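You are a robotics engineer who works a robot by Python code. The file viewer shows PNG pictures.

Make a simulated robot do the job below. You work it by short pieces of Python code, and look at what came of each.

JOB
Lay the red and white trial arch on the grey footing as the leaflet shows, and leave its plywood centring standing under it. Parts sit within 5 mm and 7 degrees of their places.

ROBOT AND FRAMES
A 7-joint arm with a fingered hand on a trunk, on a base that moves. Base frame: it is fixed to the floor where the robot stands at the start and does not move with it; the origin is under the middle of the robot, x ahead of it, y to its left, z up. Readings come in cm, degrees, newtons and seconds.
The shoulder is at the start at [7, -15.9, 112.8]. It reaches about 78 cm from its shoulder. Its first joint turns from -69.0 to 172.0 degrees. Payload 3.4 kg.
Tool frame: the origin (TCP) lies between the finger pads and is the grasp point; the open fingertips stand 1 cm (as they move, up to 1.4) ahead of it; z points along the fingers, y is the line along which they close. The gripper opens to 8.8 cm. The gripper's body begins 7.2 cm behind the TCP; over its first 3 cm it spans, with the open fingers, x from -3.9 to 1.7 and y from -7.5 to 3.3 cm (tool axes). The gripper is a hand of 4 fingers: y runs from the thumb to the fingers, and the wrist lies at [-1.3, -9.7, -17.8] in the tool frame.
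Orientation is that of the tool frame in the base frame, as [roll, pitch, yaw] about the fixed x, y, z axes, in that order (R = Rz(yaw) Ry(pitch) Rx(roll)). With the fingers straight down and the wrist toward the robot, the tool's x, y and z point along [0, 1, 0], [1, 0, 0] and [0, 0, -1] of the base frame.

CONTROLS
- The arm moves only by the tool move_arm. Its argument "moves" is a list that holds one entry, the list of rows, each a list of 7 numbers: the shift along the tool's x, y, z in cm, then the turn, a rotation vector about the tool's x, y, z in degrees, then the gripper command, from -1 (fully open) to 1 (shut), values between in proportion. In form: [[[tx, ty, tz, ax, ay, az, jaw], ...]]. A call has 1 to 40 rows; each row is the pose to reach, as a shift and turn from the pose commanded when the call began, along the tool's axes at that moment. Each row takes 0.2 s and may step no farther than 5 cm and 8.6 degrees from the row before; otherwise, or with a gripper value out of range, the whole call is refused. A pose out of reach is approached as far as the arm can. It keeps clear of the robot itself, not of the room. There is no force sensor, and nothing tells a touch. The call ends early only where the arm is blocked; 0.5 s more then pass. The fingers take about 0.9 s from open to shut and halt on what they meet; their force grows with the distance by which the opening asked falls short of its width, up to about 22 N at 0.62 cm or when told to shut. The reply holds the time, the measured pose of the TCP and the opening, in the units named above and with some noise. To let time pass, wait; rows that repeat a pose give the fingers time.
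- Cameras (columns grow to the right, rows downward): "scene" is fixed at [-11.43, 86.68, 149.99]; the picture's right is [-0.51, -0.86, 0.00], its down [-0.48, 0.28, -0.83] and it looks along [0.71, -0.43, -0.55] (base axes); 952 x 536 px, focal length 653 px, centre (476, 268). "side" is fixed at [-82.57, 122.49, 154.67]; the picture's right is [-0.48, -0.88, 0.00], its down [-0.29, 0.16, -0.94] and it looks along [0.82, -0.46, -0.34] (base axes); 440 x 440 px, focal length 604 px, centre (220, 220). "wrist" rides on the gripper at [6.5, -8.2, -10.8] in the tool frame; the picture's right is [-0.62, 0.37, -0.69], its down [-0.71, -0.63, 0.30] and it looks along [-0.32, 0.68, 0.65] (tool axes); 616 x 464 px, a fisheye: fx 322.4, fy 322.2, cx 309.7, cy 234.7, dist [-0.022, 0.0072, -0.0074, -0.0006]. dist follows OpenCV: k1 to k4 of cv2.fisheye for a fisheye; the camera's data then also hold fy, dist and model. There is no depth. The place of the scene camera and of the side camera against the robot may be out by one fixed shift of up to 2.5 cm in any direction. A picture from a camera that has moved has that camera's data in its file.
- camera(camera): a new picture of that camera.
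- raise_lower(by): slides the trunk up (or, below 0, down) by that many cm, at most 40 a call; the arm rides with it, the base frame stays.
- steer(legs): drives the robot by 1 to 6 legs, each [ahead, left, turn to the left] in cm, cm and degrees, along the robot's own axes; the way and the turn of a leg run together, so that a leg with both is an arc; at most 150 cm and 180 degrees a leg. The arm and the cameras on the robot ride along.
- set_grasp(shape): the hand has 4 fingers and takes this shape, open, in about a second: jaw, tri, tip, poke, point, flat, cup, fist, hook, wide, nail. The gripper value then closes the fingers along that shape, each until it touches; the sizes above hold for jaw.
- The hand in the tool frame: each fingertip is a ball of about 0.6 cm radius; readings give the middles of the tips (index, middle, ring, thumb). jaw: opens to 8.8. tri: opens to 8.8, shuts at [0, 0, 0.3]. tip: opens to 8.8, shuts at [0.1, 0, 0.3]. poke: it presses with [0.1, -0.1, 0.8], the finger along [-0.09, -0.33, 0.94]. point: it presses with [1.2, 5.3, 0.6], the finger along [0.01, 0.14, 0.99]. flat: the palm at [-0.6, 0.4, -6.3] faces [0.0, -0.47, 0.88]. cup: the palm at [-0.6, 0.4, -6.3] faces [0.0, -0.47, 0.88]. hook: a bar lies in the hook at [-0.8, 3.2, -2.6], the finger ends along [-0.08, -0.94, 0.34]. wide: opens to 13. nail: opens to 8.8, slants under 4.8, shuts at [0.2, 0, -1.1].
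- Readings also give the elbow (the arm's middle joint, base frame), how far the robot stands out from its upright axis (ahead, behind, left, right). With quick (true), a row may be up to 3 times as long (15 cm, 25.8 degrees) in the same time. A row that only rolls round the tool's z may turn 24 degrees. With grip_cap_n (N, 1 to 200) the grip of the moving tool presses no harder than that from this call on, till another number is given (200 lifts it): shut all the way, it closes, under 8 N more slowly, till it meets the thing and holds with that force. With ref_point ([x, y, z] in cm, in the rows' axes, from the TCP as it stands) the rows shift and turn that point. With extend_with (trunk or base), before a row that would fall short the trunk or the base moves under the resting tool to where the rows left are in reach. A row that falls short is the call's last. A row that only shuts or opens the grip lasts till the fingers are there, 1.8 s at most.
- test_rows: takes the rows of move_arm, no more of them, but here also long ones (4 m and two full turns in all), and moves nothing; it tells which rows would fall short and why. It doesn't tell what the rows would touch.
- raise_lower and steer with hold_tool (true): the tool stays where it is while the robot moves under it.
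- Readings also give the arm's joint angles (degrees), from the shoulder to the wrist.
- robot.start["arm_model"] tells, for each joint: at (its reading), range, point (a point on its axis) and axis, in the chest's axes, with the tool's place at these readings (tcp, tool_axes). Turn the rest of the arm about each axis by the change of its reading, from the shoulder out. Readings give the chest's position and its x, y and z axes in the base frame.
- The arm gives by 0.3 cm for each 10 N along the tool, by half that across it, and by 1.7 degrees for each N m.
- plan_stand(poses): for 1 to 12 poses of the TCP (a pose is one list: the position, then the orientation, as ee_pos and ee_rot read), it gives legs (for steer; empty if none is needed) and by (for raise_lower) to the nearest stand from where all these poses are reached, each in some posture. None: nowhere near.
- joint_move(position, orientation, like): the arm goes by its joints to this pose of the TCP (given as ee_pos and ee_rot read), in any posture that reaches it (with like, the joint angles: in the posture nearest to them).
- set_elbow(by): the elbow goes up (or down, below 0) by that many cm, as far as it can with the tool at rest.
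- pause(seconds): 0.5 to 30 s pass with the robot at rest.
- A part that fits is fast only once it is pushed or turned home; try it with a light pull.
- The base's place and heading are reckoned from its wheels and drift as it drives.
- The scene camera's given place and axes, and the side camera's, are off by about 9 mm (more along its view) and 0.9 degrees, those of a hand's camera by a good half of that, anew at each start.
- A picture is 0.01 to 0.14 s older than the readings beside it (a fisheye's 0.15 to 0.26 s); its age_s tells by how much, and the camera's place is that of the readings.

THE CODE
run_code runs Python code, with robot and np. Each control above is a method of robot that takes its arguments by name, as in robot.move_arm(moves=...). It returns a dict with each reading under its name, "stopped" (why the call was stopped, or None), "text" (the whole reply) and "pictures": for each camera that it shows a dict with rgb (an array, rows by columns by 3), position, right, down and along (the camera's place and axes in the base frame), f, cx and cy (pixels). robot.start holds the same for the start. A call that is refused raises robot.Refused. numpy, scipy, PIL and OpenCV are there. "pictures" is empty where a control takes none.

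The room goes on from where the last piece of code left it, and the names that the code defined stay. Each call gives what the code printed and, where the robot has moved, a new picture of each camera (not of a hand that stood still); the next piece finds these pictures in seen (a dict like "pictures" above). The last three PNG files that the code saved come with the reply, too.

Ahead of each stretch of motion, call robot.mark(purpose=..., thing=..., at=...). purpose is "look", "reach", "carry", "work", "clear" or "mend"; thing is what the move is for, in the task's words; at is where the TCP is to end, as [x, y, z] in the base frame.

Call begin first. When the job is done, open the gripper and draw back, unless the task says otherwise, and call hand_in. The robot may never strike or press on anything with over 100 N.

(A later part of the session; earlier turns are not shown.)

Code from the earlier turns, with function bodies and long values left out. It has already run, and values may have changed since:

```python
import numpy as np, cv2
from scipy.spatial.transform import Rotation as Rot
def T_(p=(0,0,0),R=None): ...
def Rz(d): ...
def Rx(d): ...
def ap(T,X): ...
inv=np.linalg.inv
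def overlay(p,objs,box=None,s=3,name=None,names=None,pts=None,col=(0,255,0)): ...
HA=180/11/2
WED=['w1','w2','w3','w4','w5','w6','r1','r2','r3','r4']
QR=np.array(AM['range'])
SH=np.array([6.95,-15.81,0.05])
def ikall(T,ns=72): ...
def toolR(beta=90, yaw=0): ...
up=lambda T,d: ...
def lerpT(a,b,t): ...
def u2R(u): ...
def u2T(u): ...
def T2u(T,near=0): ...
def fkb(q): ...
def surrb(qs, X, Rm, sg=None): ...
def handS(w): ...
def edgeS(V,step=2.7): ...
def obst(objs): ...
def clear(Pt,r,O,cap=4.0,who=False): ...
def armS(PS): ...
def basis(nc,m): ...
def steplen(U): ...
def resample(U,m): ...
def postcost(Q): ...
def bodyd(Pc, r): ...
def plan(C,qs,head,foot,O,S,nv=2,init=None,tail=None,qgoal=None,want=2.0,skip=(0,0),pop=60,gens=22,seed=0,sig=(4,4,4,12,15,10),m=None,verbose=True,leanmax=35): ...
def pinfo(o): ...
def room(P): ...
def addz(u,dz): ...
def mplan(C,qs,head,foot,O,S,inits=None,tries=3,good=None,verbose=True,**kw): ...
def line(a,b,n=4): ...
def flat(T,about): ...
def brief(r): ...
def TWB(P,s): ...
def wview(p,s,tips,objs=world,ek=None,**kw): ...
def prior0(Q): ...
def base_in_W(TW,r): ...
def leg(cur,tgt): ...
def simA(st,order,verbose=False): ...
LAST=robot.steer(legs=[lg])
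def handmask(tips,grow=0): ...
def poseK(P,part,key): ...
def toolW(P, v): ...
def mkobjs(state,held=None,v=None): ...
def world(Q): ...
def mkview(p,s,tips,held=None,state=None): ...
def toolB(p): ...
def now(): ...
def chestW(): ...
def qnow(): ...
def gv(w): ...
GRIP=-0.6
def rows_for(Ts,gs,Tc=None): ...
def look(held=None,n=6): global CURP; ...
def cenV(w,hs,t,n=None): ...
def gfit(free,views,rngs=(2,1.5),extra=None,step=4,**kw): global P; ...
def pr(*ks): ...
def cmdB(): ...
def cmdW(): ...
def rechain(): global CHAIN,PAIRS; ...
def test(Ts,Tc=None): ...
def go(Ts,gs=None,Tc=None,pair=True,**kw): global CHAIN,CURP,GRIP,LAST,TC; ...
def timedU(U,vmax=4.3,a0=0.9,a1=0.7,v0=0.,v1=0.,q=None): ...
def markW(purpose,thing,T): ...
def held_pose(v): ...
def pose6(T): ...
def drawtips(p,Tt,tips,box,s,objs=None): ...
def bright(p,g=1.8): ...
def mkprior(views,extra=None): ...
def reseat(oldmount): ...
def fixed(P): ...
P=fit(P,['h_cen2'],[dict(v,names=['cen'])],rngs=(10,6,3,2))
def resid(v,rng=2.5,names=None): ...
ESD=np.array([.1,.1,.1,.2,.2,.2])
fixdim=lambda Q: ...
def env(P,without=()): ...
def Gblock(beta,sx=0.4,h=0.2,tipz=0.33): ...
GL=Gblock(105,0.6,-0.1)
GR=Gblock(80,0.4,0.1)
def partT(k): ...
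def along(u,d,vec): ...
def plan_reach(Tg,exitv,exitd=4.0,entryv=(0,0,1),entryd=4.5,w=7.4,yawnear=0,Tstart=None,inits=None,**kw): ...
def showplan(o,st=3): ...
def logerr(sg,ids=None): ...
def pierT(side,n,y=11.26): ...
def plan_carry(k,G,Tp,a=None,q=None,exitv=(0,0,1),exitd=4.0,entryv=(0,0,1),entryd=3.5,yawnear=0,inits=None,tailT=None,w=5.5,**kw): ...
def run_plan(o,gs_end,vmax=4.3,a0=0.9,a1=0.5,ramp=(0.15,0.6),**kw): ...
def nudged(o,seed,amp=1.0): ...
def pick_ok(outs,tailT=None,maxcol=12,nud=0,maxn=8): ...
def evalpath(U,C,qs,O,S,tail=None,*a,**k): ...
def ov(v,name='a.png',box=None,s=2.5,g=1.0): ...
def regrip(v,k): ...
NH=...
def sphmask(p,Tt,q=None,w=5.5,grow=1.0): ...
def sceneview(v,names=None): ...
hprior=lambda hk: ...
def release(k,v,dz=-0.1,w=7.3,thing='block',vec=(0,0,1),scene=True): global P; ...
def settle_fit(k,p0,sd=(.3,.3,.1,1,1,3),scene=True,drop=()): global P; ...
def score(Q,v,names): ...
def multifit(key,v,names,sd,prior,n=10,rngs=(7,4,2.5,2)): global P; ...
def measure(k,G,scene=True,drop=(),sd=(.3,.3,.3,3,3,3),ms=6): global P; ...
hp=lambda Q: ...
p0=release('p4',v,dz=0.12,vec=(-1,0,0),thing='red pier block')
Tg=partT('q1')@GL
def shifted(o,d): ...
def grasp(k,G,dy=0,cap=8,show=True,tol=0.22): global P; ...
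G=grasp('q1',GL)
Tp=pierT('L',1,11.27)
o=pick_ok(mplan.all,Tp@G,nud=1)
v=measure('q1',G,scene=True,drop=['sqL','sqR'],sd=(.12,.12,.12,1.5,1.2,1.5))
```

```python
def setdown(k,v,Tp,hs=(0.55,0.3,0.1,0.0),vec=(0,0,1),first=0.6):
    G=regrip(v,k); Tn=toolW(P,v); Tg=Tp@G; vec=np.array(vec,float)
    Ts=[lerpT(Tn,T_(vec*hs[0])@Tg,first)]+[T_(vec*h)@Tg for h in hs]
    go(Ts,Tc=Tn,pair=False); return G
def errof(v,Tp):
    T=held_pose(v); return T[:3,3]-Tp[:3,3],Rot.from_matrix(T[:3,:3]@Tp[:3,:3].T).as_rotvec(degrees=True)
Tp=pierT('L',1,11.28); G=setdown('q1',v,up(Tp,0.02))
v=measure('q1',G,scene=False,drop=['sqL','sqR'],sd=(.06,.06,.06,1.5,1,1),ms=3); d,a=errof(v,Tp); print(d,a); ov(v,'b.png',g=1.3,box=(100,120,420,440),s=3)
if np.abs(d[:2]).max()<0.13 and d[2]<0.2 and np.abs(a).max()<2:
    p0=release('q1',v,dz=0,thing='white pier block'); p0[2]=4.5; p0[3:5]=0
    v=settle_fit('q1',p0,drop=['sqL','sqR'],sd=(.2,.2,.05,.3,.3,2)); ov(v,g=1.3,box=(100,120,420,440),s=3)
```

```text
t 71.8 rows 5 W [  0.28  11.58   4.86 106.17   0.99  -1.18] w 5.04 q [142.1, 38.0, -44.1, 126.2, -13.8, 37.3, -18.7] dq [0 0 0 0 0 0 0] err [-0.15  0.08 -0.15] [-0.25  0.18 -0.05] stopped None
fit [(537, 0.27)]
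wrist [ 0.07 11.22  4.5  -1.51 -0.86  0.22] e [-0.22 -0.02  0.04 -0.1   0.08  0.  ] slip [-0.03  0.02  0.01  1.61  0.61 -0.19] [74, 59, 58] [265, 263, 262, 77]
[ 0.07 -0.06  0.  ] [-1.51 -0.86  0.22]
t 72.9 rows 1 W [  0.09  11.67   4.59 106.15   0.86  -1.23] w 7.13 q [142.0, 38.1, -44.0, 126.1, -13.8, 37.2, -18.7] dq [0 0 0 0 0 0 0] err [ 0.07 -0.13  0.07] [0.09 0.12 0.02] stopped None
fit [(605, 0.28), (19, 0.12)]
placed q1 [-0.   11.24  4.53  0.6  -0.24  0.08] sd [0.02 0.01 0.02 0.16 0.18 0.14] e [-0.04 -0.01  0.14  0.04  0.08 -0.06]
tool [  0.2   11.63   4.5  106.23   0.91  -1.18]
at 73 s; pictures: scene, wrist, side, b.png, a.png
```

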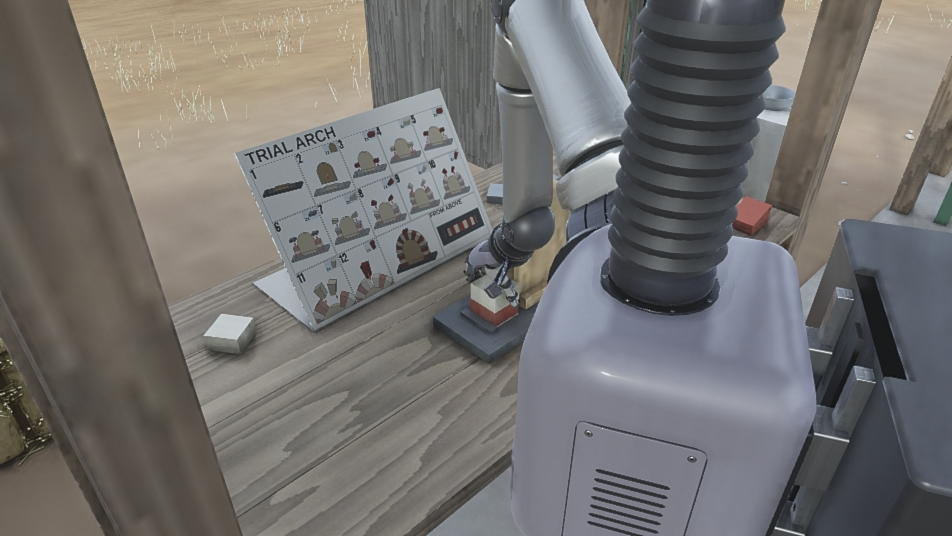

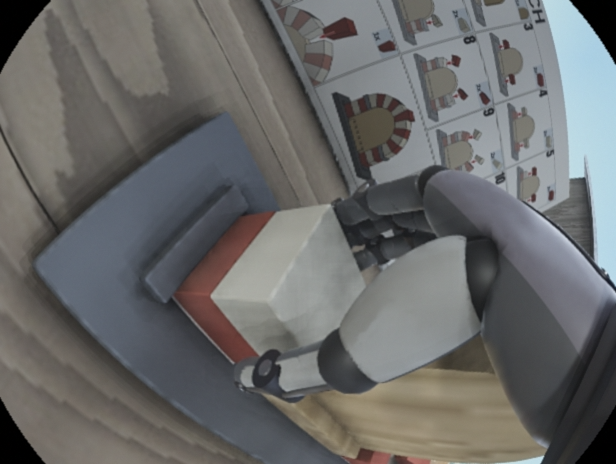

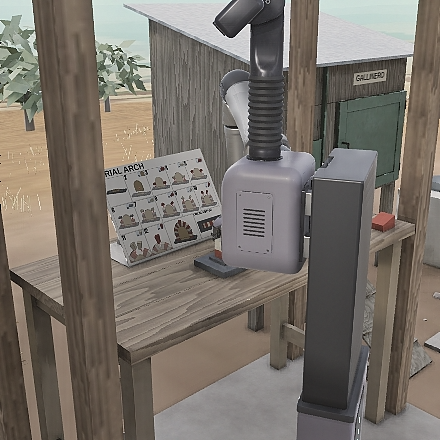

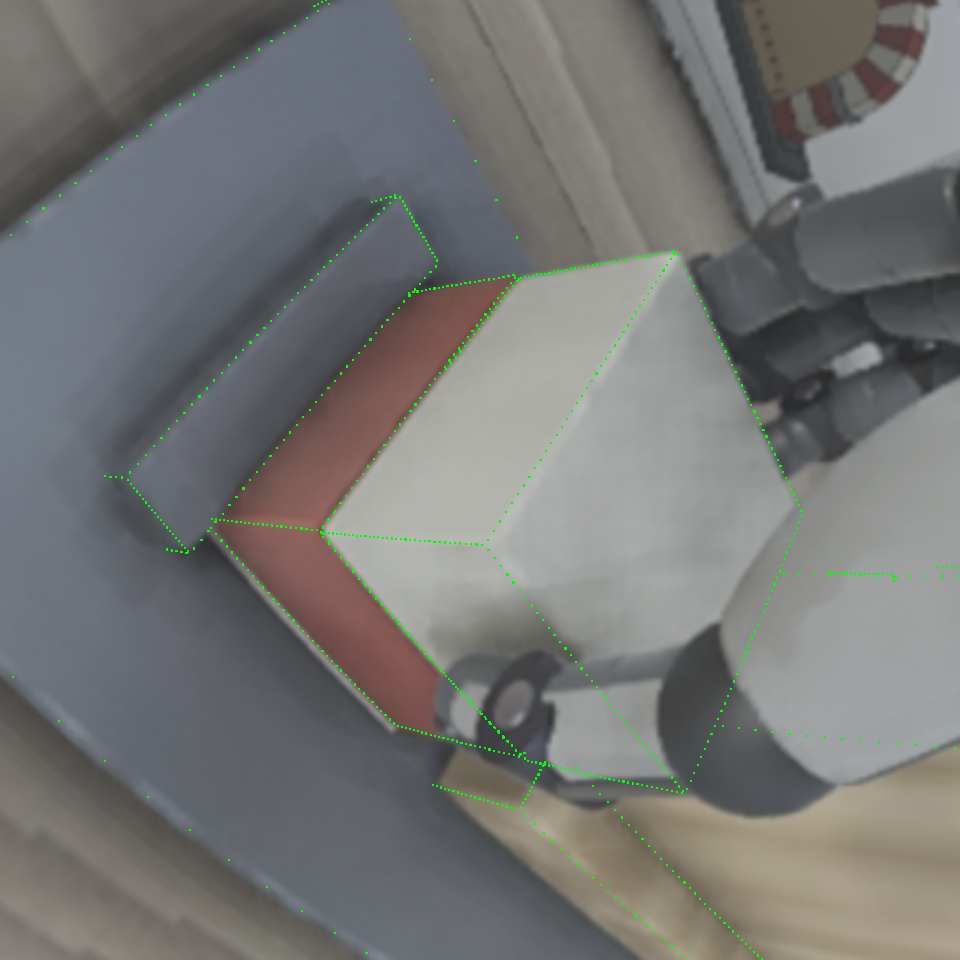

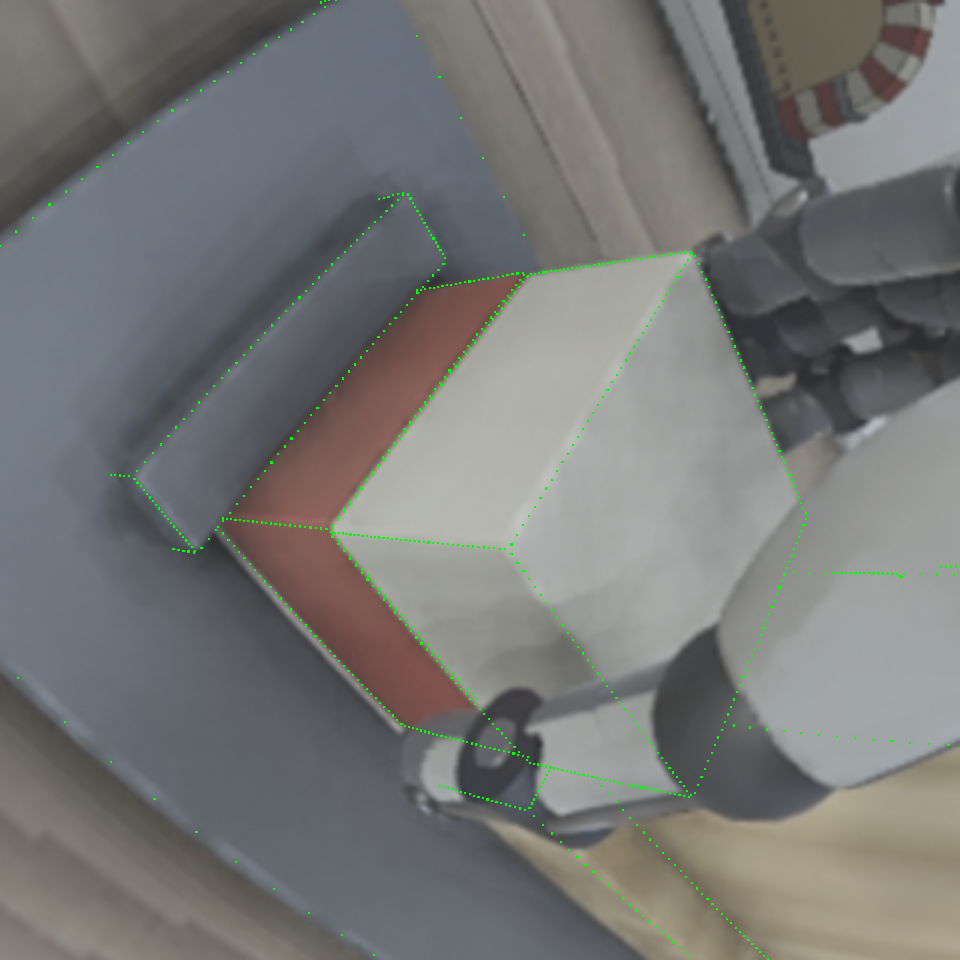

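```python
P['q1@'][2]=4.5; P['q1@'][3:5]=0
GR2=Gblock(70,0.45,0.35); Tg=partT('q2')@T_(R=Rz(-90))@GR2; print(T2u(Tg))
plan_reach(Tg,(0,0.25,1),exitd=4.0,w=7.4,skip=(2,4.5),tries=3,good=None,verbose=False,want=2.4,inits=[[[8,26,10,95,-15,10],[18,40,8,80,-40,10]]])
for x in mplan.all: pinfo(x)
o=pick_ok(mplan.all,nud=1)
if o:
    showplan(o,3); Tp=pierT('R',1,11.28)
    o2=plan_carry('q2',GR2,T_((0,-0.35,0.9))@Tp,a=T2u(Tg),q=o['qend'],entryv=(0,-0.25,1),entryd=4,tailT=Tp,tries=3,good=None,want=2.4,inits=[[[14,30,14,85,-20,20],[10,-10,20,80,0,15]]],qgoal=np.array([132,76,-61,57,-104,55,76.]))
```

```text
[ 25.89  44.49   0.32  70.   -54.66  -0.  ]
cost 92 L 66 {'col': 0.4, 'arm': 0.0, 'body': 0.0, 'err': 0.0, 'lim': 3.6, 'end': 2.6, 'jv': 9.1, 'bend': 6.5, 'lean': 0.0} margin 14 arm 6.0 body 15.3 qend [ 92   9   7  45 107  39 -44]
cost 97 L 65 {'col': 0.1, 'arm': 0.0, 'body': 0.0, 'err': 0.0, 'lim': 3.8, 'end': 2.6, 'jv': 9.0, 'bend': 11.5, 'lean': 0.0} margin 14 arm 6.0 body 15.1 qend [ 92   9   7  45 108  38 -45]
cost 136 L 75 {'col': 0.0, 'arm': 0.0, 'body': 0.0, 'err': 0.0, 'lim': 9.9, 'end': 18.1, 'jv': 10.2, 'bend': 8.9, 'lean': 0.0} margin 8 arm 6.0 body 14.5 qend [ 84 -12 -49  45  15 -27  98]
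cost 92 L 66 {'col': 0.4, 'arm': 0.0, 'body': 0.0, 'err': 0.0, 'lim': 3.6, 'end': 2.6, 'jv': 9.1, 'bend': 6.5, 'lean': 0.0} margin 14 arm 6.0 body 15.3 qend [ 92   9   7  45 107  39 -44]
[  0.2  11.7   4.7 106.3   1.1  -1.4] 0.6 [141  37 -43 125 -13  37 -18]
[  1.5  14.1   8.4 104.1  -1.6   0. ] 1.2 [147  30 -43 129  -9  32 -15]
[ 4.3 17.2  8.7 99.2 -7.4  3. ] 3.4 [145  28 -36 127   0  32 -12]
[  7.   20.4   8.7  94.3 -13.2   5.7] 4.0 [142  27 -29 124   8  33  -8]
[  9.4  24.    8.6  89.5 -19.    7.7] 4.0 [137  23 -23 121  18  34  -5]
[ 11.5  28.    8.4  84.8 -24.7   8.8] 4.0 [133  19 -16 117  28  34  -2]
[ 13.3  32.3   8.1  80.3 -30.4   9. ] 4.0 [129  14 -10 112  39  34   0]
[ 15.5  36.4   7.6  76.3 -36.3   8.3] 3.4 [124   9  -7 104  53  32  -2]
[ 18.6  39.8   7.1  73.3 -42.6   6.4] 2.1 [119   4  -6  92  73  29 -11]
[ 22.4  42.4   6.5  71.4 -49.    3.1] 2.2 [112   7  -1  75  94  32 -30]
[ 25.9  44.5   4.4  70.  -54.7   0. ] 1.9 [100  10   7  54 106  39 -44]
[ 25.9  44.5   0.3  70.  -54.7   0. ] 0.3 [ 92   9   7  45 107  39 -44]
cost 136 L 97 {'col': 0.0, 'arm': 0.0, 'body': 0.0, 'err': 0.0, 'lim': 2.9, 'end': 2.4, 'jv': 17.0, 'bend': 7.1, 'lean': 0.0, 'goal': 5.6} margin 20 arm 5.9 body 13.8 qend [ 128   79  -60   46 -107   69   90]
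at 73 s; pictures: scene, wrist, side
```

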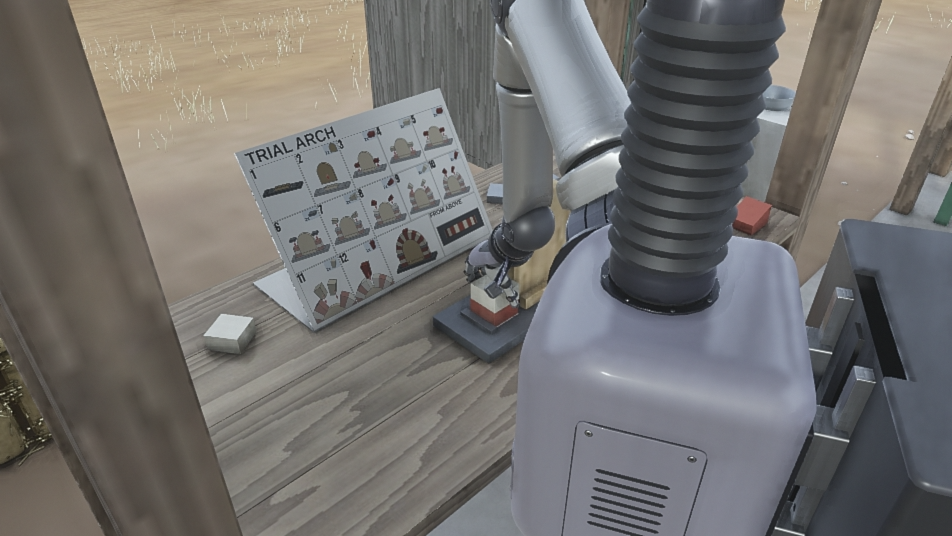

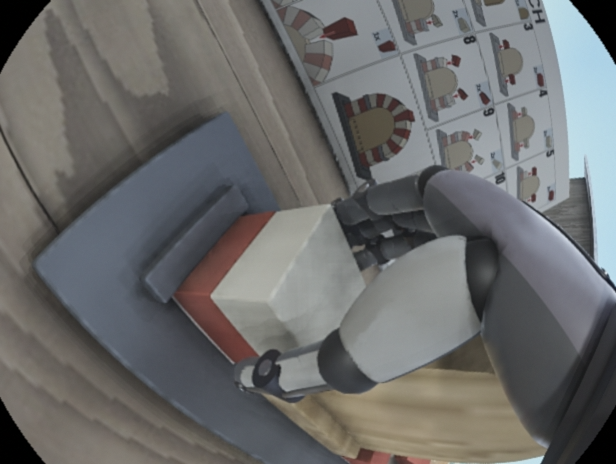

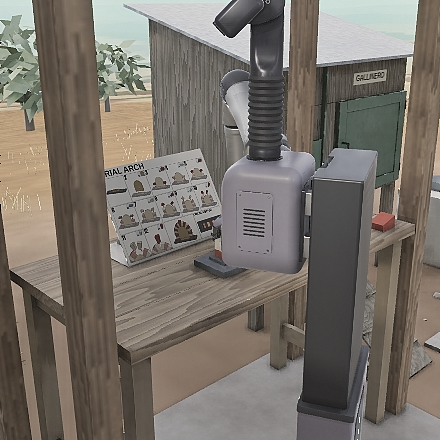

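```python
markW('reach','white pier block',Tg); run_plan(shifted(o,(0.0,-0.3,0.15)),gv(7.7))
G=grasp('q2',GR2,dy=-90)
Tp=pierT('R',1,11.28)
plan_carry('q2',G,T_((0,-0.35,0.9))@Tp,entryv=(0,-0.25,1),entryd=4,tailT=Tp,tries=2,good=None,want=2.4,verbose=False,inits=[o2['V']],qgoal=np.array([130,78,-60,46,-107,69,90.]))
o=pick_ok(mplan.all,Tp@G,nud=2); showplan(o,3)
```

```text
t 77.2 rows 19 W [ 25.93  44.1    0.54  70.15 -54.75  -0.04] w 7.49 q [92.6, 10.9, 10.6, 46.8, 103.6, 39.8, -44.2] dq [ 0  2  5  0 -5  2  0] err [ 0.01  0.09 -0.07] [ 0.01 -0.15  0.1 ] stopped None
e [-0.07  0.02  0.12 -0.14 -0.08 -0.11] [145, 145, 145, 144, 117, 102] tool in part [ 0.36  0.15  0.89 70.22 -0.03 -0.21] trim [-0.01  0.29 -0.07]
t 79.0 rows 2 W [ 25.9   44.5    0.48  70.09 -54.67   0.02] w 5.16 q [92.2, 10.6, 10.8, 46.2, 103.7, 40.1, -44.3] dq [0 0 0 0 0 0 0] err [ 0.08 -0.12 -0.15] [-0.21  0.13 -0.1 ] stopped None
held: tool in part [ 0.42  0.28  0.76 70.15  1.18 -0.56] [65, 65, 65, 65, 65, 64, 64, 64] tips [[0.46, 3.09, 0.37], [-0.89, 3.09, 0.31], [-2.33, 3.07, -0.01], [0.01, -3.26, 0.3]]
cost 134 L 97 {'col': 0.0, 'arm': 0.0, 'body': 0.0, 'err': 0.0, 'lim': 3.0, 'end': 3.9, 'jv': 17.0, 'bend': 8.3, 'lean': 0.0, 'goal': 0.8} margin 21 arm 6.0 body 14.3 qend [ 128   81  -56   42 -112   68   92]
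[ 25.9  44.5   0.4  70.  -54.7  -0. ] 0.1 [ 92  10  10  45 103  40 -44]
[ 24.2  43.1   5.5  68.8 -51.9   4.2] 3.3 [107   8   1  68  93  36 -29]
[ 21.1  40.5   8.3  66.6 -46.8  12. ] 2.5 [116   0  -8  89  69  32   0]
[ 18.1  37.4  10.8  64.7 -41.5  19.3] 4.0 [122   0 -10 105  45  42  20]
[ 15.9  32.1  12.8  64.7 -36.   23.5] 4.0 [127   7 -16 117  24  51  29]
[ 14.5  25.8  14.2  66.  -30.9  24.8] 4.0 [132  15 -26 122   4  55  33]
[ 13.8  19.3  15.2  68.  -26.3  24.5] 4.0 [137  23 -38 121 -14  55  37]
[ 13.3  12.6  15.9  70.5 -22.   23. ] 4.0 [141  30 -49 114 -33  51  43]
[ 13.1   6.   16.4  73.1 -18.   21. ] 2.7 [144  37 -57 104 -51  48  52]
[ 12.5  -0.5  16.8  75.5 -13.9  18.5] 3.0 [144  44 -64  90 -68  49  65]
[11.4 -6.9 16.7 77.3 -9.4 15.4] 2.7 [141  53 -69  72 -82  55  79]
[  8.9 -12.3  15.6  77.5  -4.6  10.6] 3.6 [135  66 -71  49 -93  64  91]
[  4.4 -12.9  12.7  73.8  -1.2   4.5] 2.0 [131  73 -71  42 -99  71  94]
[  0.4 -11.9   8.5  70.1   1.2  -0.6] 1.0 [ 129   78  -66   41 -106   73   94]
[  0.4 -11.3   6.2  70.1   1.2  -0.6] 0.4 [ 128   81  -59   41 -111   70   93]
at 79 s; pictures: scene, wrist, side, b.png, a.png
```

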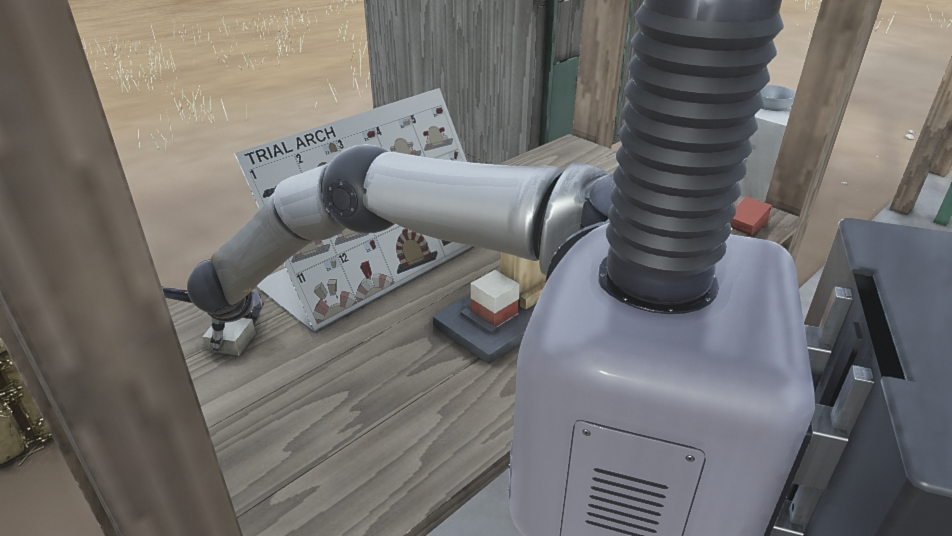

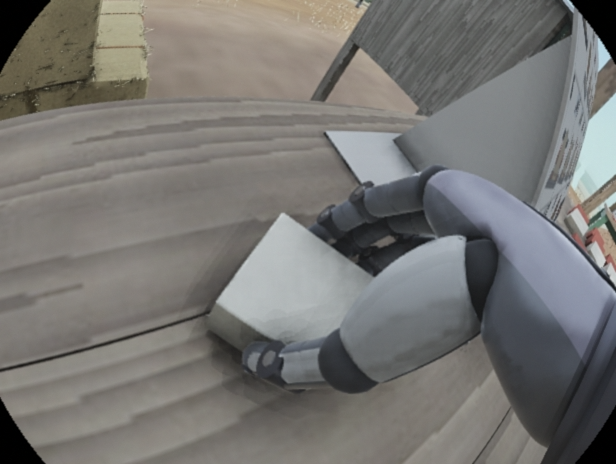

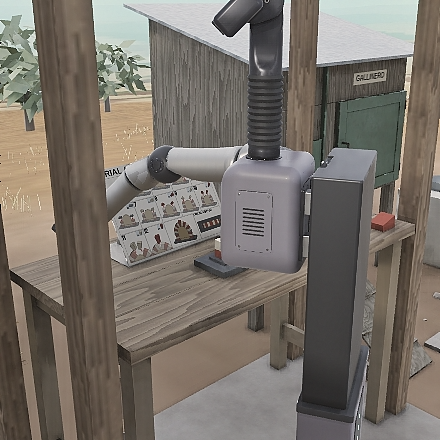

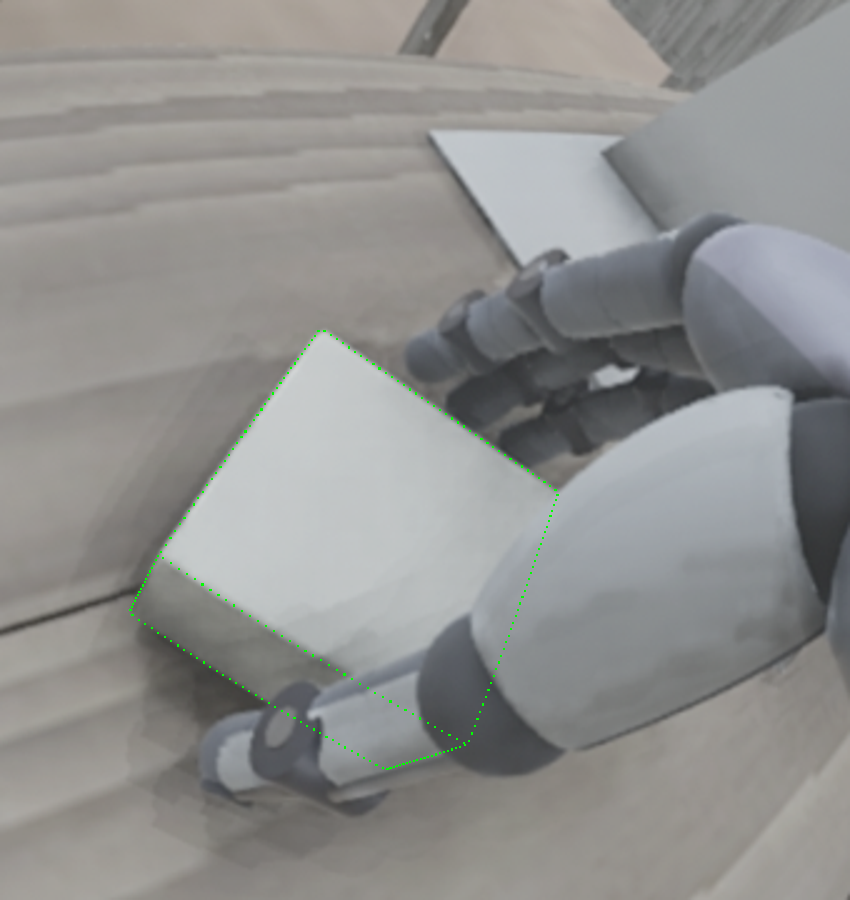

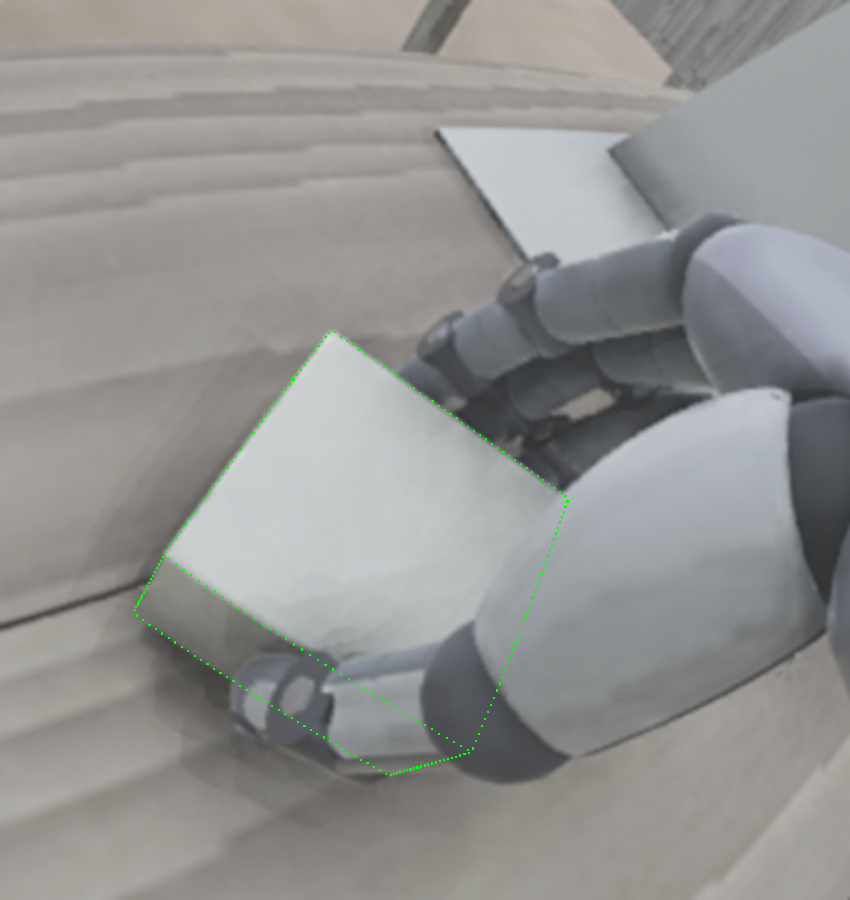

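```python
markW('carry','white pier block',Tp@G); run_plan(o,None)
v=measure('q2',G,scene=False,drop=['sqL','sqR'],sd=(.1,.1,.1,1.5,0.8,1.2)); print(errof(v,Tp)); ov(v,g=1.3);
```

```text
t 85.0 rows 27 W [  0.25 -11.63   6.2   70.4    0.97  -0.6 ] w 4.92 q [126.4, 79.6, -60.4, 43.7, -107.6, 70.7, 91.9] dq [-3 -1  0  1  4  0 -1] err [-0.24 -0.17 -0.13] [-0.04 -0.25  0.21] stopped None
fit [(804, 0.29)]
wrist [  0.03 -11.83   5.18   0.3   -0.32   0.03] e [-0.09 -0.03  0.26  0.01 -0.05  0.02] slip [-0.04  0.01  0.03 -0.5   0.36 -0.21] [64, 63, 63, 52, 40, 20] [464, 405, 402, 255]
(array([ 0.03, -0.55,  0.68]), array([ 0.3 , -0.32,  0.03]))
at 85 s; pictures: scene, wrist, side, a.png
```

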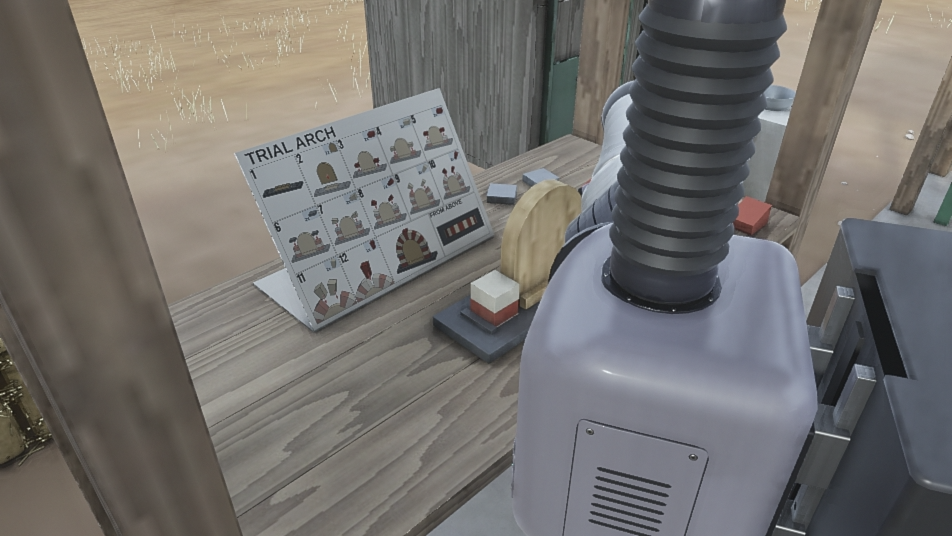

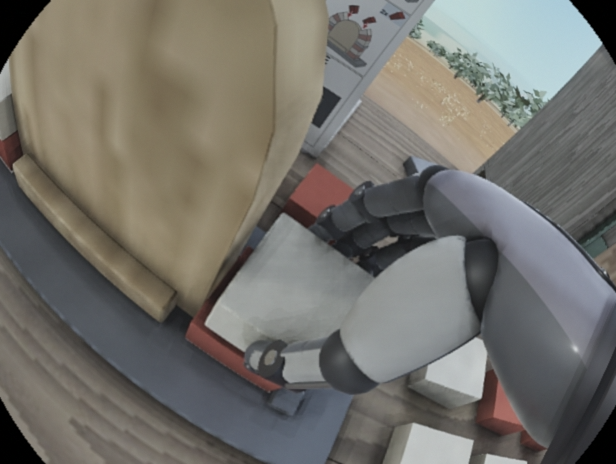

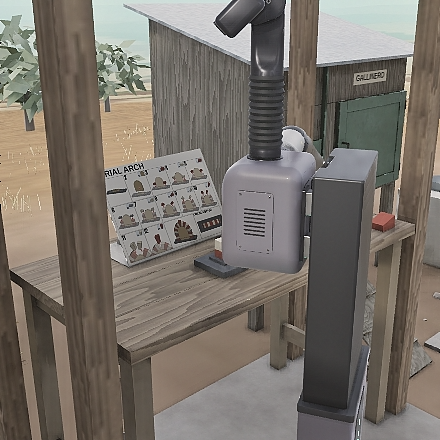

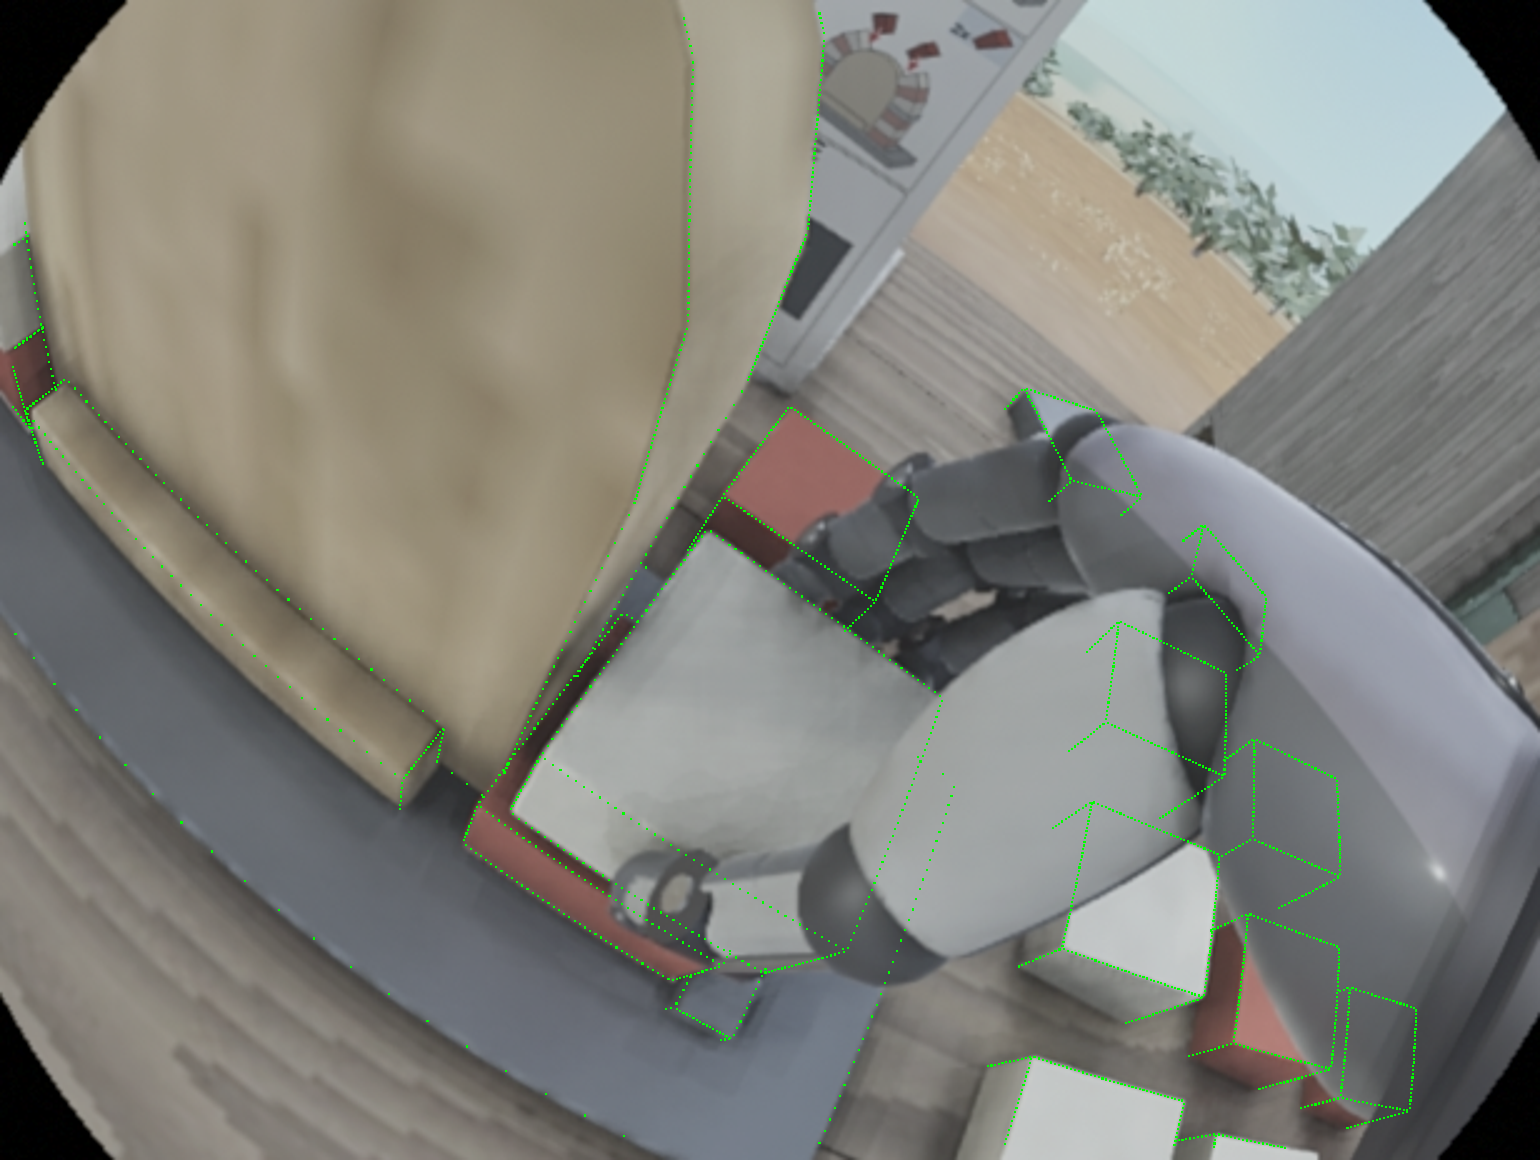

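```python
Tp=pierT('R',1,11.29); G=setdown('q2',v,up(Tp,0.03),hs=(0.45,0.3,0.1,0.0))
v=measure('q2',G,scene=False,drop=['sqL','sqR'],sd=(.06,.06,.06,1,.7,1),ms=3); d,a=errof(v,Tp); print(d,a); ov(v,'b.png',g=1.3,box=(100,120,420,440),s=3)
if np.abs(d[:2]).max()<0.14 and d[2]<0.2 and np.abs(a).max()<2:
    p0=release('q2',v,dz=0,thing='white pier block'); p0[2]=4.5; p0[3:5]=0
    v=settle_fit('q2',p0,scene=False,drop=['sqL','sqR'],sd=(.2,.2,.03,.3,.3,2)); ov(v,g=1.3,box=(100,120,420,440),s=3)
```

```text
t 86.5 rows 5 W [  0.37 -10.93   5.46  70.43   1.09  -0.56] w 4.92 q [126.4, 79.1, -59.1, 45.6, -107.9, 69.3, 90.7] dq [0 0 0 0 0 0 0] err [ 0.11 -0.01 -0.11] [-0.31  0.21 -0.24] stopped None
fit [(703, 0.26)]
wrist [  0.12 -11.25   4.48   0.54  -0.39  -0.01] e [ 0.    0.02  0.22 -0.05 -0.05  0.13] slip [-0.    0.01  0.02 -0.23  0.08  0.04] [52, 52, 31] [406, 405, 404, 302]
[ 0.12  0.04 -0.02] [ 0.54 -0.39 -0.01]
t 88.4 rows 1 W [  0.35 -10.92   5.58  70.31   0.99  -0.48] w 7.12 q [126.4, 78.8, -59.6, 46.2, -107.3, 69.3, 90.4] dq [ 0  0 -1  0  1  0  0] err [ 0.13 -0.14 -0.26] [-0.13  0.02 -0.04] stopped None
fit [(750, 0.26)]
placed q2 [  0.07 -11.24   4.48   0.19  -0.17  -0.18] sd [0.01 0.01 0.02 0.2  0.21 0.12] e [-0.09  0.06  0.31 -0.1  -0.08 -0.02]
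tool [  0.46 -10.9    5.27  70.31   1.    -0.61]
at 88 s; pictures: scene, wrist, side, b.png, a.png
```

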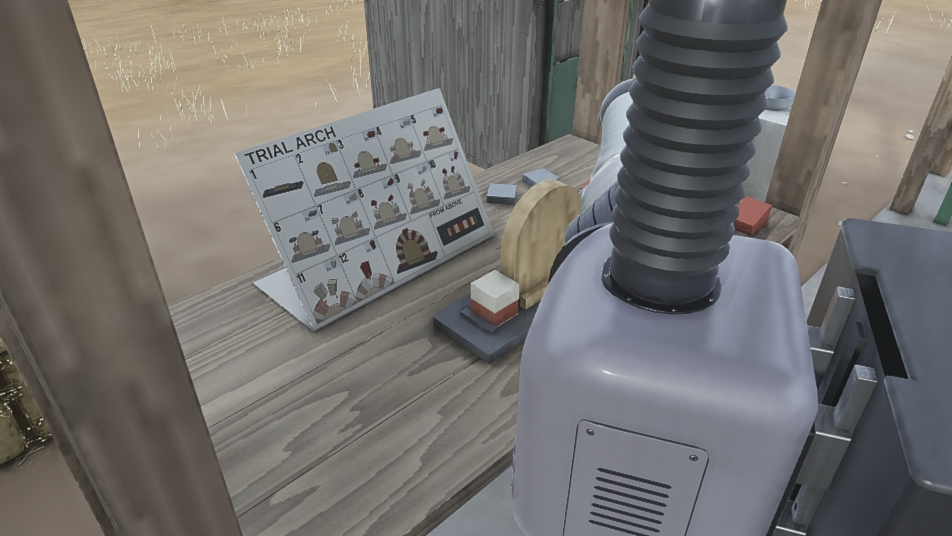

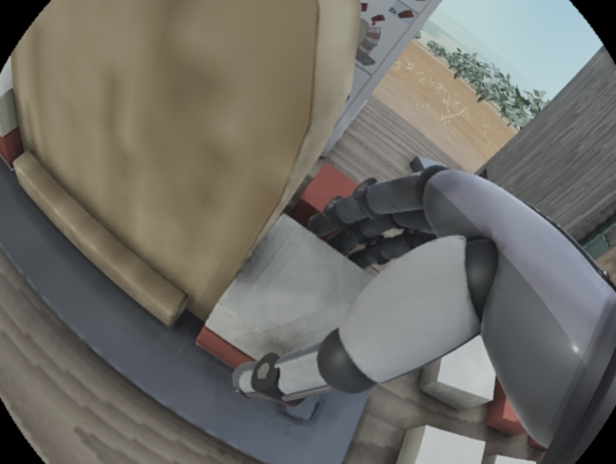

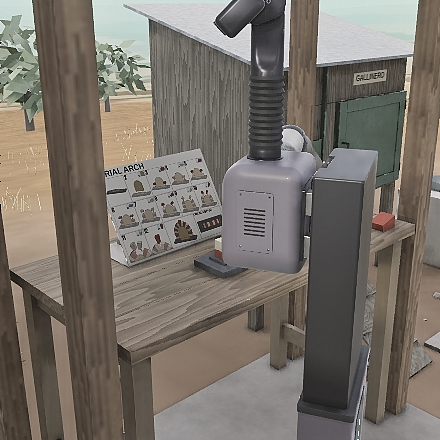

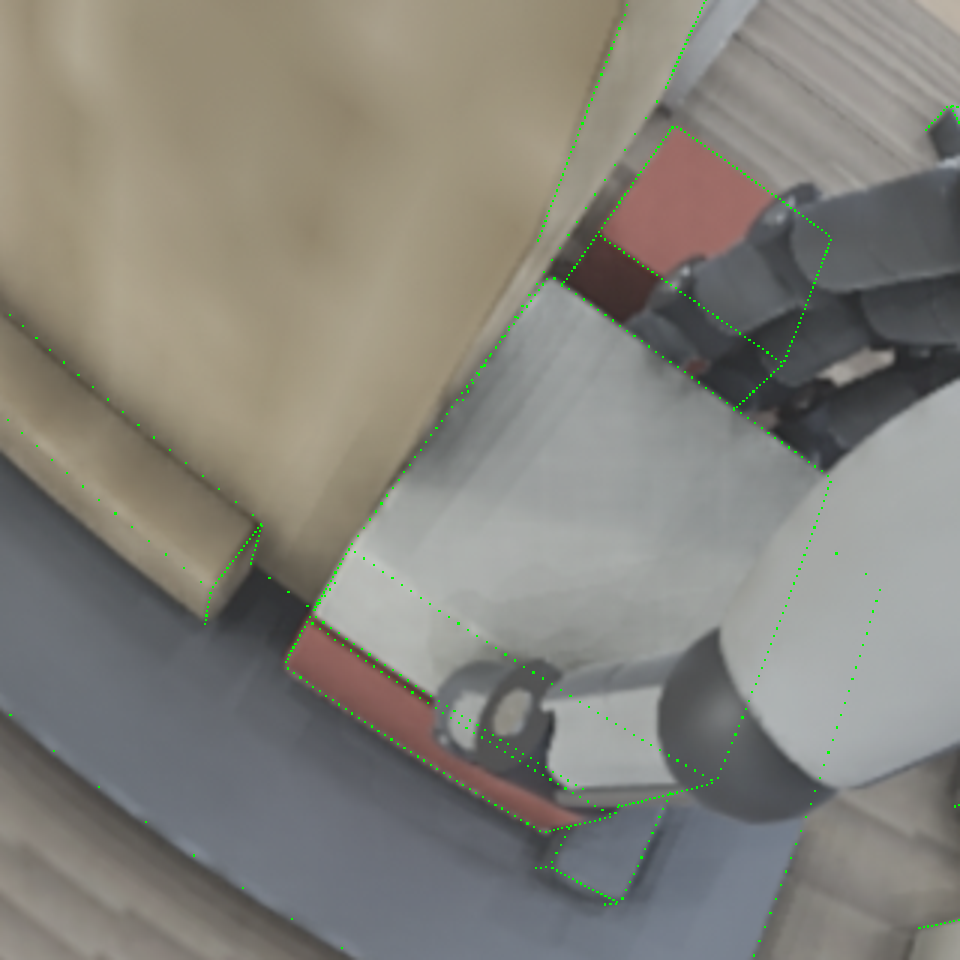

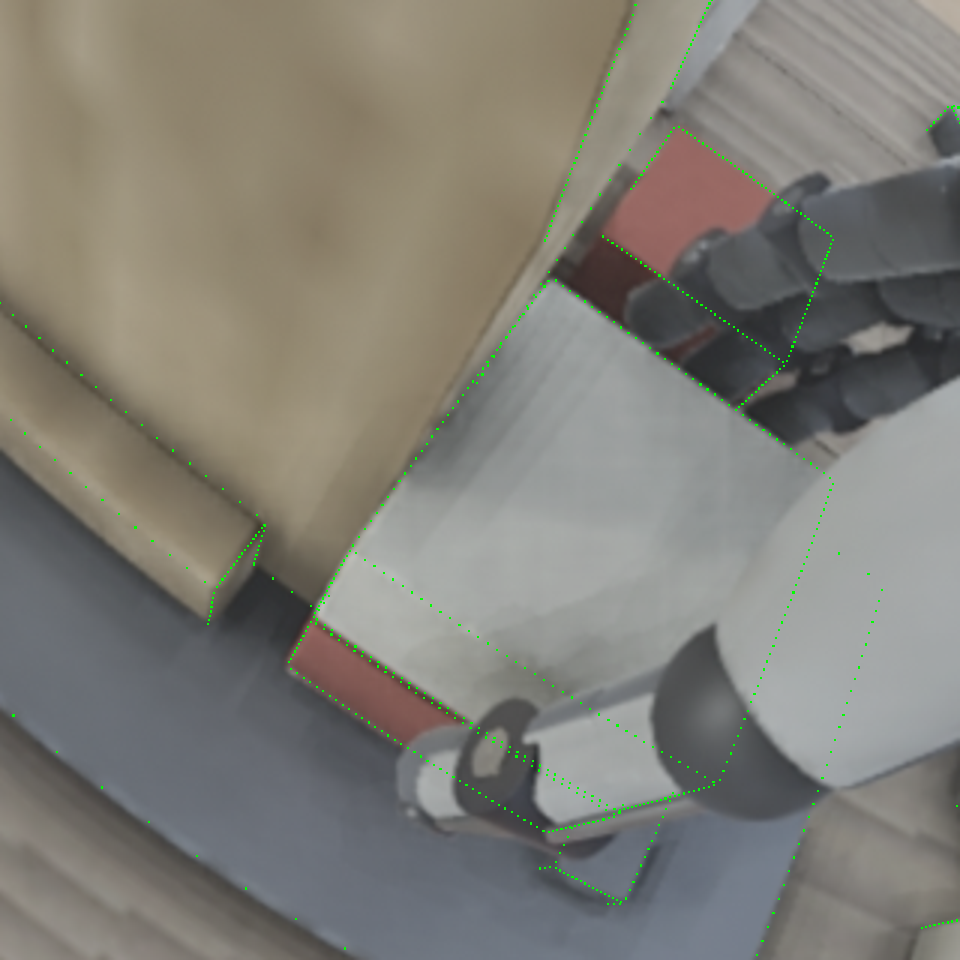

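```python
P['q2@'][2]=4.5; P['q2@'][3:5]=0
ZS=10.83; RA=8.5*np.cos(np.radians(HA))
def wedgeT(k,side,l=5.45,dr=0.0):
    phi=HA+2*HA*k; r=RA+l/2+dr
    T=T_((0,0,ZS))@T_(R=Rx(-phi))@T_((0,-r,0))
    return T if side=='R' else T_(R=Rz(180))@T
def Gw(delta,y=0.1,z=0.25,rev=False,tipz=0.33):
    R=toolR(delta) if not rev else toolR(180-delta,180)
    return T_(np.array([0,y,z])+R@np.array([0,0,-tipz]),R)
print(T2u(wedgeT(2,'R')@Gw(60)),T2u(wedgeT(2,'L')@Gw(60),-180),T2u(wedgeT(2,'L')@Gw(60,rev=True)),T2u(partT('w3')@Gw(60)))
def bestc(C,T,br=1):
    Q,E=ikall(inv(C)@T,48)
    if not len(Q): return -99
    m=np.minimum(Q-QR[:,0],QR[:,1]-Q); m[:,3]=np.minimum(m[:,3]+4,(Q[:,3]-18)*.8); m=m.min(1)
    ok=(Q[:,5]*br>0)&(ap(C,E)[:,2]>24)&(E[:,1]<-11); return np.where(ok,m,-90).max()
DEL=[75,65,55,48,45]
def groups():
    g={}
    g['pickN']=[partT(k)@Gw(55) for k in WED+['key']]
    g['R']=[wedgeT(k,'R')@Gw(DEL[k]) for k in range(5)]+[wedgeT(5,'R',7.2)@Gw(45,y=-1.2)]
    g['LRv']=[wedgeT(k,'L')@Gw(DEL[k]) for k in range(5)]
    g['LN']=[wedgeT(k,'L')@Gw(DEL[k],rev=True) for k in range(5)]
    g['pickRv']=[partT(k)@Gw(60,rev=True) for k in ['w4','w6','w3','w5','r4','r2']]
    g['pier']=[partT('p1')@GL,partT('p2')@GR,pierT('L',2)@GL,pierT('R',2)@GR]
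    g['imp']=[partT('g2')@Gblock(88),partT('g1')@T_(R=Rz(-90))@Gblock(80),T_((0,11.5,10))@Gblock(90),T_((0,-11.5,10))@Gblock(80)]
    return g
GG=groups(); res=[]
for sx in (-33,-36,-39,-42):
  for sy in (-24,-18,-12,-6):
    for h in (-10,10,30):
      for z in (106,113,120):
        o_=Rz(h)@SH; C=T_((sx-o_[0],sy-o_[1],z-84),Rz(h)); m={k:[bestc(C,T) for T in Ts] for k,Ts in GG.items()}
        res.append(((sx,sy,h,z),m))
for name,keys in (('reverse place',['pickN','R','LRv']),('reverse pick',['pickN','R','LN','pickRv']),('pier+imp',['pier','imp']),('all',['pickN','R','LRv','pier','imp'])):
    print(name); res.sort(key=lambda r:-min(min(r[1][k]) for k in keys))
    for st,m in res[:5]: print('  ',st,{k:np.int32(m[k]).tolist() for k in keys})
```

```text
[  0.    -8.12  18.57 100.91   0.    -0.  ] [   0.      8.12   18.57  100.91 -180.     -0.  ] [ 0.    8.12 18.57 79.09  0.   -0.  ] [ -3.05 -26.88   0.14  68.18  -0.02  -0.  ]
reverse place
   (-36, -18, 30, 120) {'pickN': [43, 51, 33, 21, 49, 37, 27, 50, 29, 46, 43], 'R': [12, 13, 15, 21, 30, 29], 'LRv': [12, 15, 18, 20, 22]}
   (-36, -12, 10, 113) {'pickN': [42, 48, 34, 22, 46, 40, 22, 46, 18, 39, 36], 'R': [11, 11, 14, 18, 25, 22], 'LRv': [11, 12, 13, 14, 14]}
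   (-33, -12, 10, 106) {'pickN': [43, 37, 24, 13, 36, 32, 37, 42, 33, 36, 27], 'R': [7, 10, 14, 19, 16, 16], 'LRv': [8, 8, 9, 9, 11]}
   (-36, -18, 30, 113) {'pickN': [50, 43, 25, 11, 40, 28, 37, 49, 38, 38, 31], 'R': [11, 13, 17, 22, 23, 22], 'LRv': [6, 10, 12, 14, 17]}
   (-33, -18, 10, 120) {'pickN': [50, 45, 29, 18, 44, 34, 36, 55, 36, 50, 45], 'R': [6, 6, 9, 15, 25, 20], 'LRv': [17, 20, 22, 24, 24]}
reverse pick
   (-33, -24, 30, 120) {'pickN': [55, 39, 22, 11, 34, 24, 46, 50, 49, 45, 38], 'R': [10, 11, 16, 24, 31, 21], 'LN': [35, 41, 37, 27, 16], 'pickRv': [36, 38, 34, 32, 26, 18]}
   (-33, -18, 10, 113) {'pickN': [47, 36, 20, 8, 36, 26, 44, 49, 44, 43, 36], 'R': [5, 7, 11, 18, 24, 21], 'LN': [31, 33, 27, 20, 12], 'pickRv': [22, 27, 29, 25, 17, 12]}
   (-33, -18, 30, 113) {'pickN': [52, 36, 20, 8, 36, 26, 44, 45, 44, 38, 32], 'R': [5, 7, 11, 18, 21, 20], 'LN': [38, 33, 27, 20, 12], 'pickRv': [33, 32, 29, 23, 17, 12]}
   (-36, -24, 10, 113) {'pickN': [49, 37, 18, 3, 30, 17, 46, 46, 51, 47, 40], 'R': [15, 18, 23, 31, 29, 6], 'LN': [24, 29, 36, 35, 24], 'pickRv': [34, 22, 27, 24, 19, 11]}
   (-36, -24, 30, 113) {'pickN': [50, 37, 18, 3, 30, 17, 46, 48, 48, 40, 34], 'R': [15, 18, 23, 26, 27, 21], 'LN': [36, 41, 42, 35, 24], 'pickRv': [31, 31, 28, 25, 19, 10]}
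pier+imp
   (-33, -18, 10, 120) {'pier': [49, 3, 23, 9], 'imp': [9, 9, 33, 7]}
   (-33, -18, 30, 120) {'pier': [49, 3, 35, 9], 'imp': [9, 9, 38, 7]}
   (-33, -24, 30, 120) {'pier': [55, 1, 29, 12], 'imp': [18, 3, 39, 10]}
   (-33, -24, 10, 120) {'pier': [49, 1, -90, 12], 'imp': [18, 3, 25, 10]}
   (-33, -18, -10, 120) {'pier': [45, 3, -90, 9], 'imp': [9, 9, 18, 7]}
all
   (-33, -18, 10, 120) {'pickN': [50, 45, 29, 18, 44, 34, 36, 55, 36, 50, 45], 'R': [6, 6, 9, 15, 25, 20], 'LRv': [17, 20, 22, 24, 24], 'pier': [49, 3, 23, 9], 'imp': [9, 9, 33, 7]}
   (-33, -18, 30, 120) {'pickN': [50, 45, 29, 18, 44, 34, 36, 53, 36, 45, 43], 'R': [6, 6, 9, 15, 25, 28], 'LRv': [17, 20, 21, 24, 25], 'pier': [49, 3, 35, 9], 'imp': [9, 9, 38, 7]}
   (-33, -18, -10, 120) {'pickN': [50, 45, 29, 18, 44, 34, 36, 55, 36, 50, 51], 'R': [6, 6, 9, 15, 24, -90], 'LRv': [-90, -90, -90, 24, 24], 'pier': [45, 3, -90, 9], 'imp': [9, 9, 18, 7]}
   (-33, -24, 30, 120) {'pickN': [55, 39, 22, 11, 34, 24, 46, 50, 49, 45, 38], 'R': [10, 11, 16, 24, 31, 21], 'LRv': [-99, 15, 20, 23, 27], 'pier': [55, 1, 29, 12], 'imp': [18, 3, 39, 10]}
   (-33, -24, 10, 120) {'pickN': [55, 39, 22, 11, 34, 24, 46, 50, 49, 51, 45], 'R': [10, 11, 16, 24, 27, 3], 'LRv': [-99, -90, 19, 24, 27], 'pier': [49, 1, -90, 12], 'imp': [18, 3, 25, 10]}
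at 88 s; pictures: none, as the robot has not moved
```

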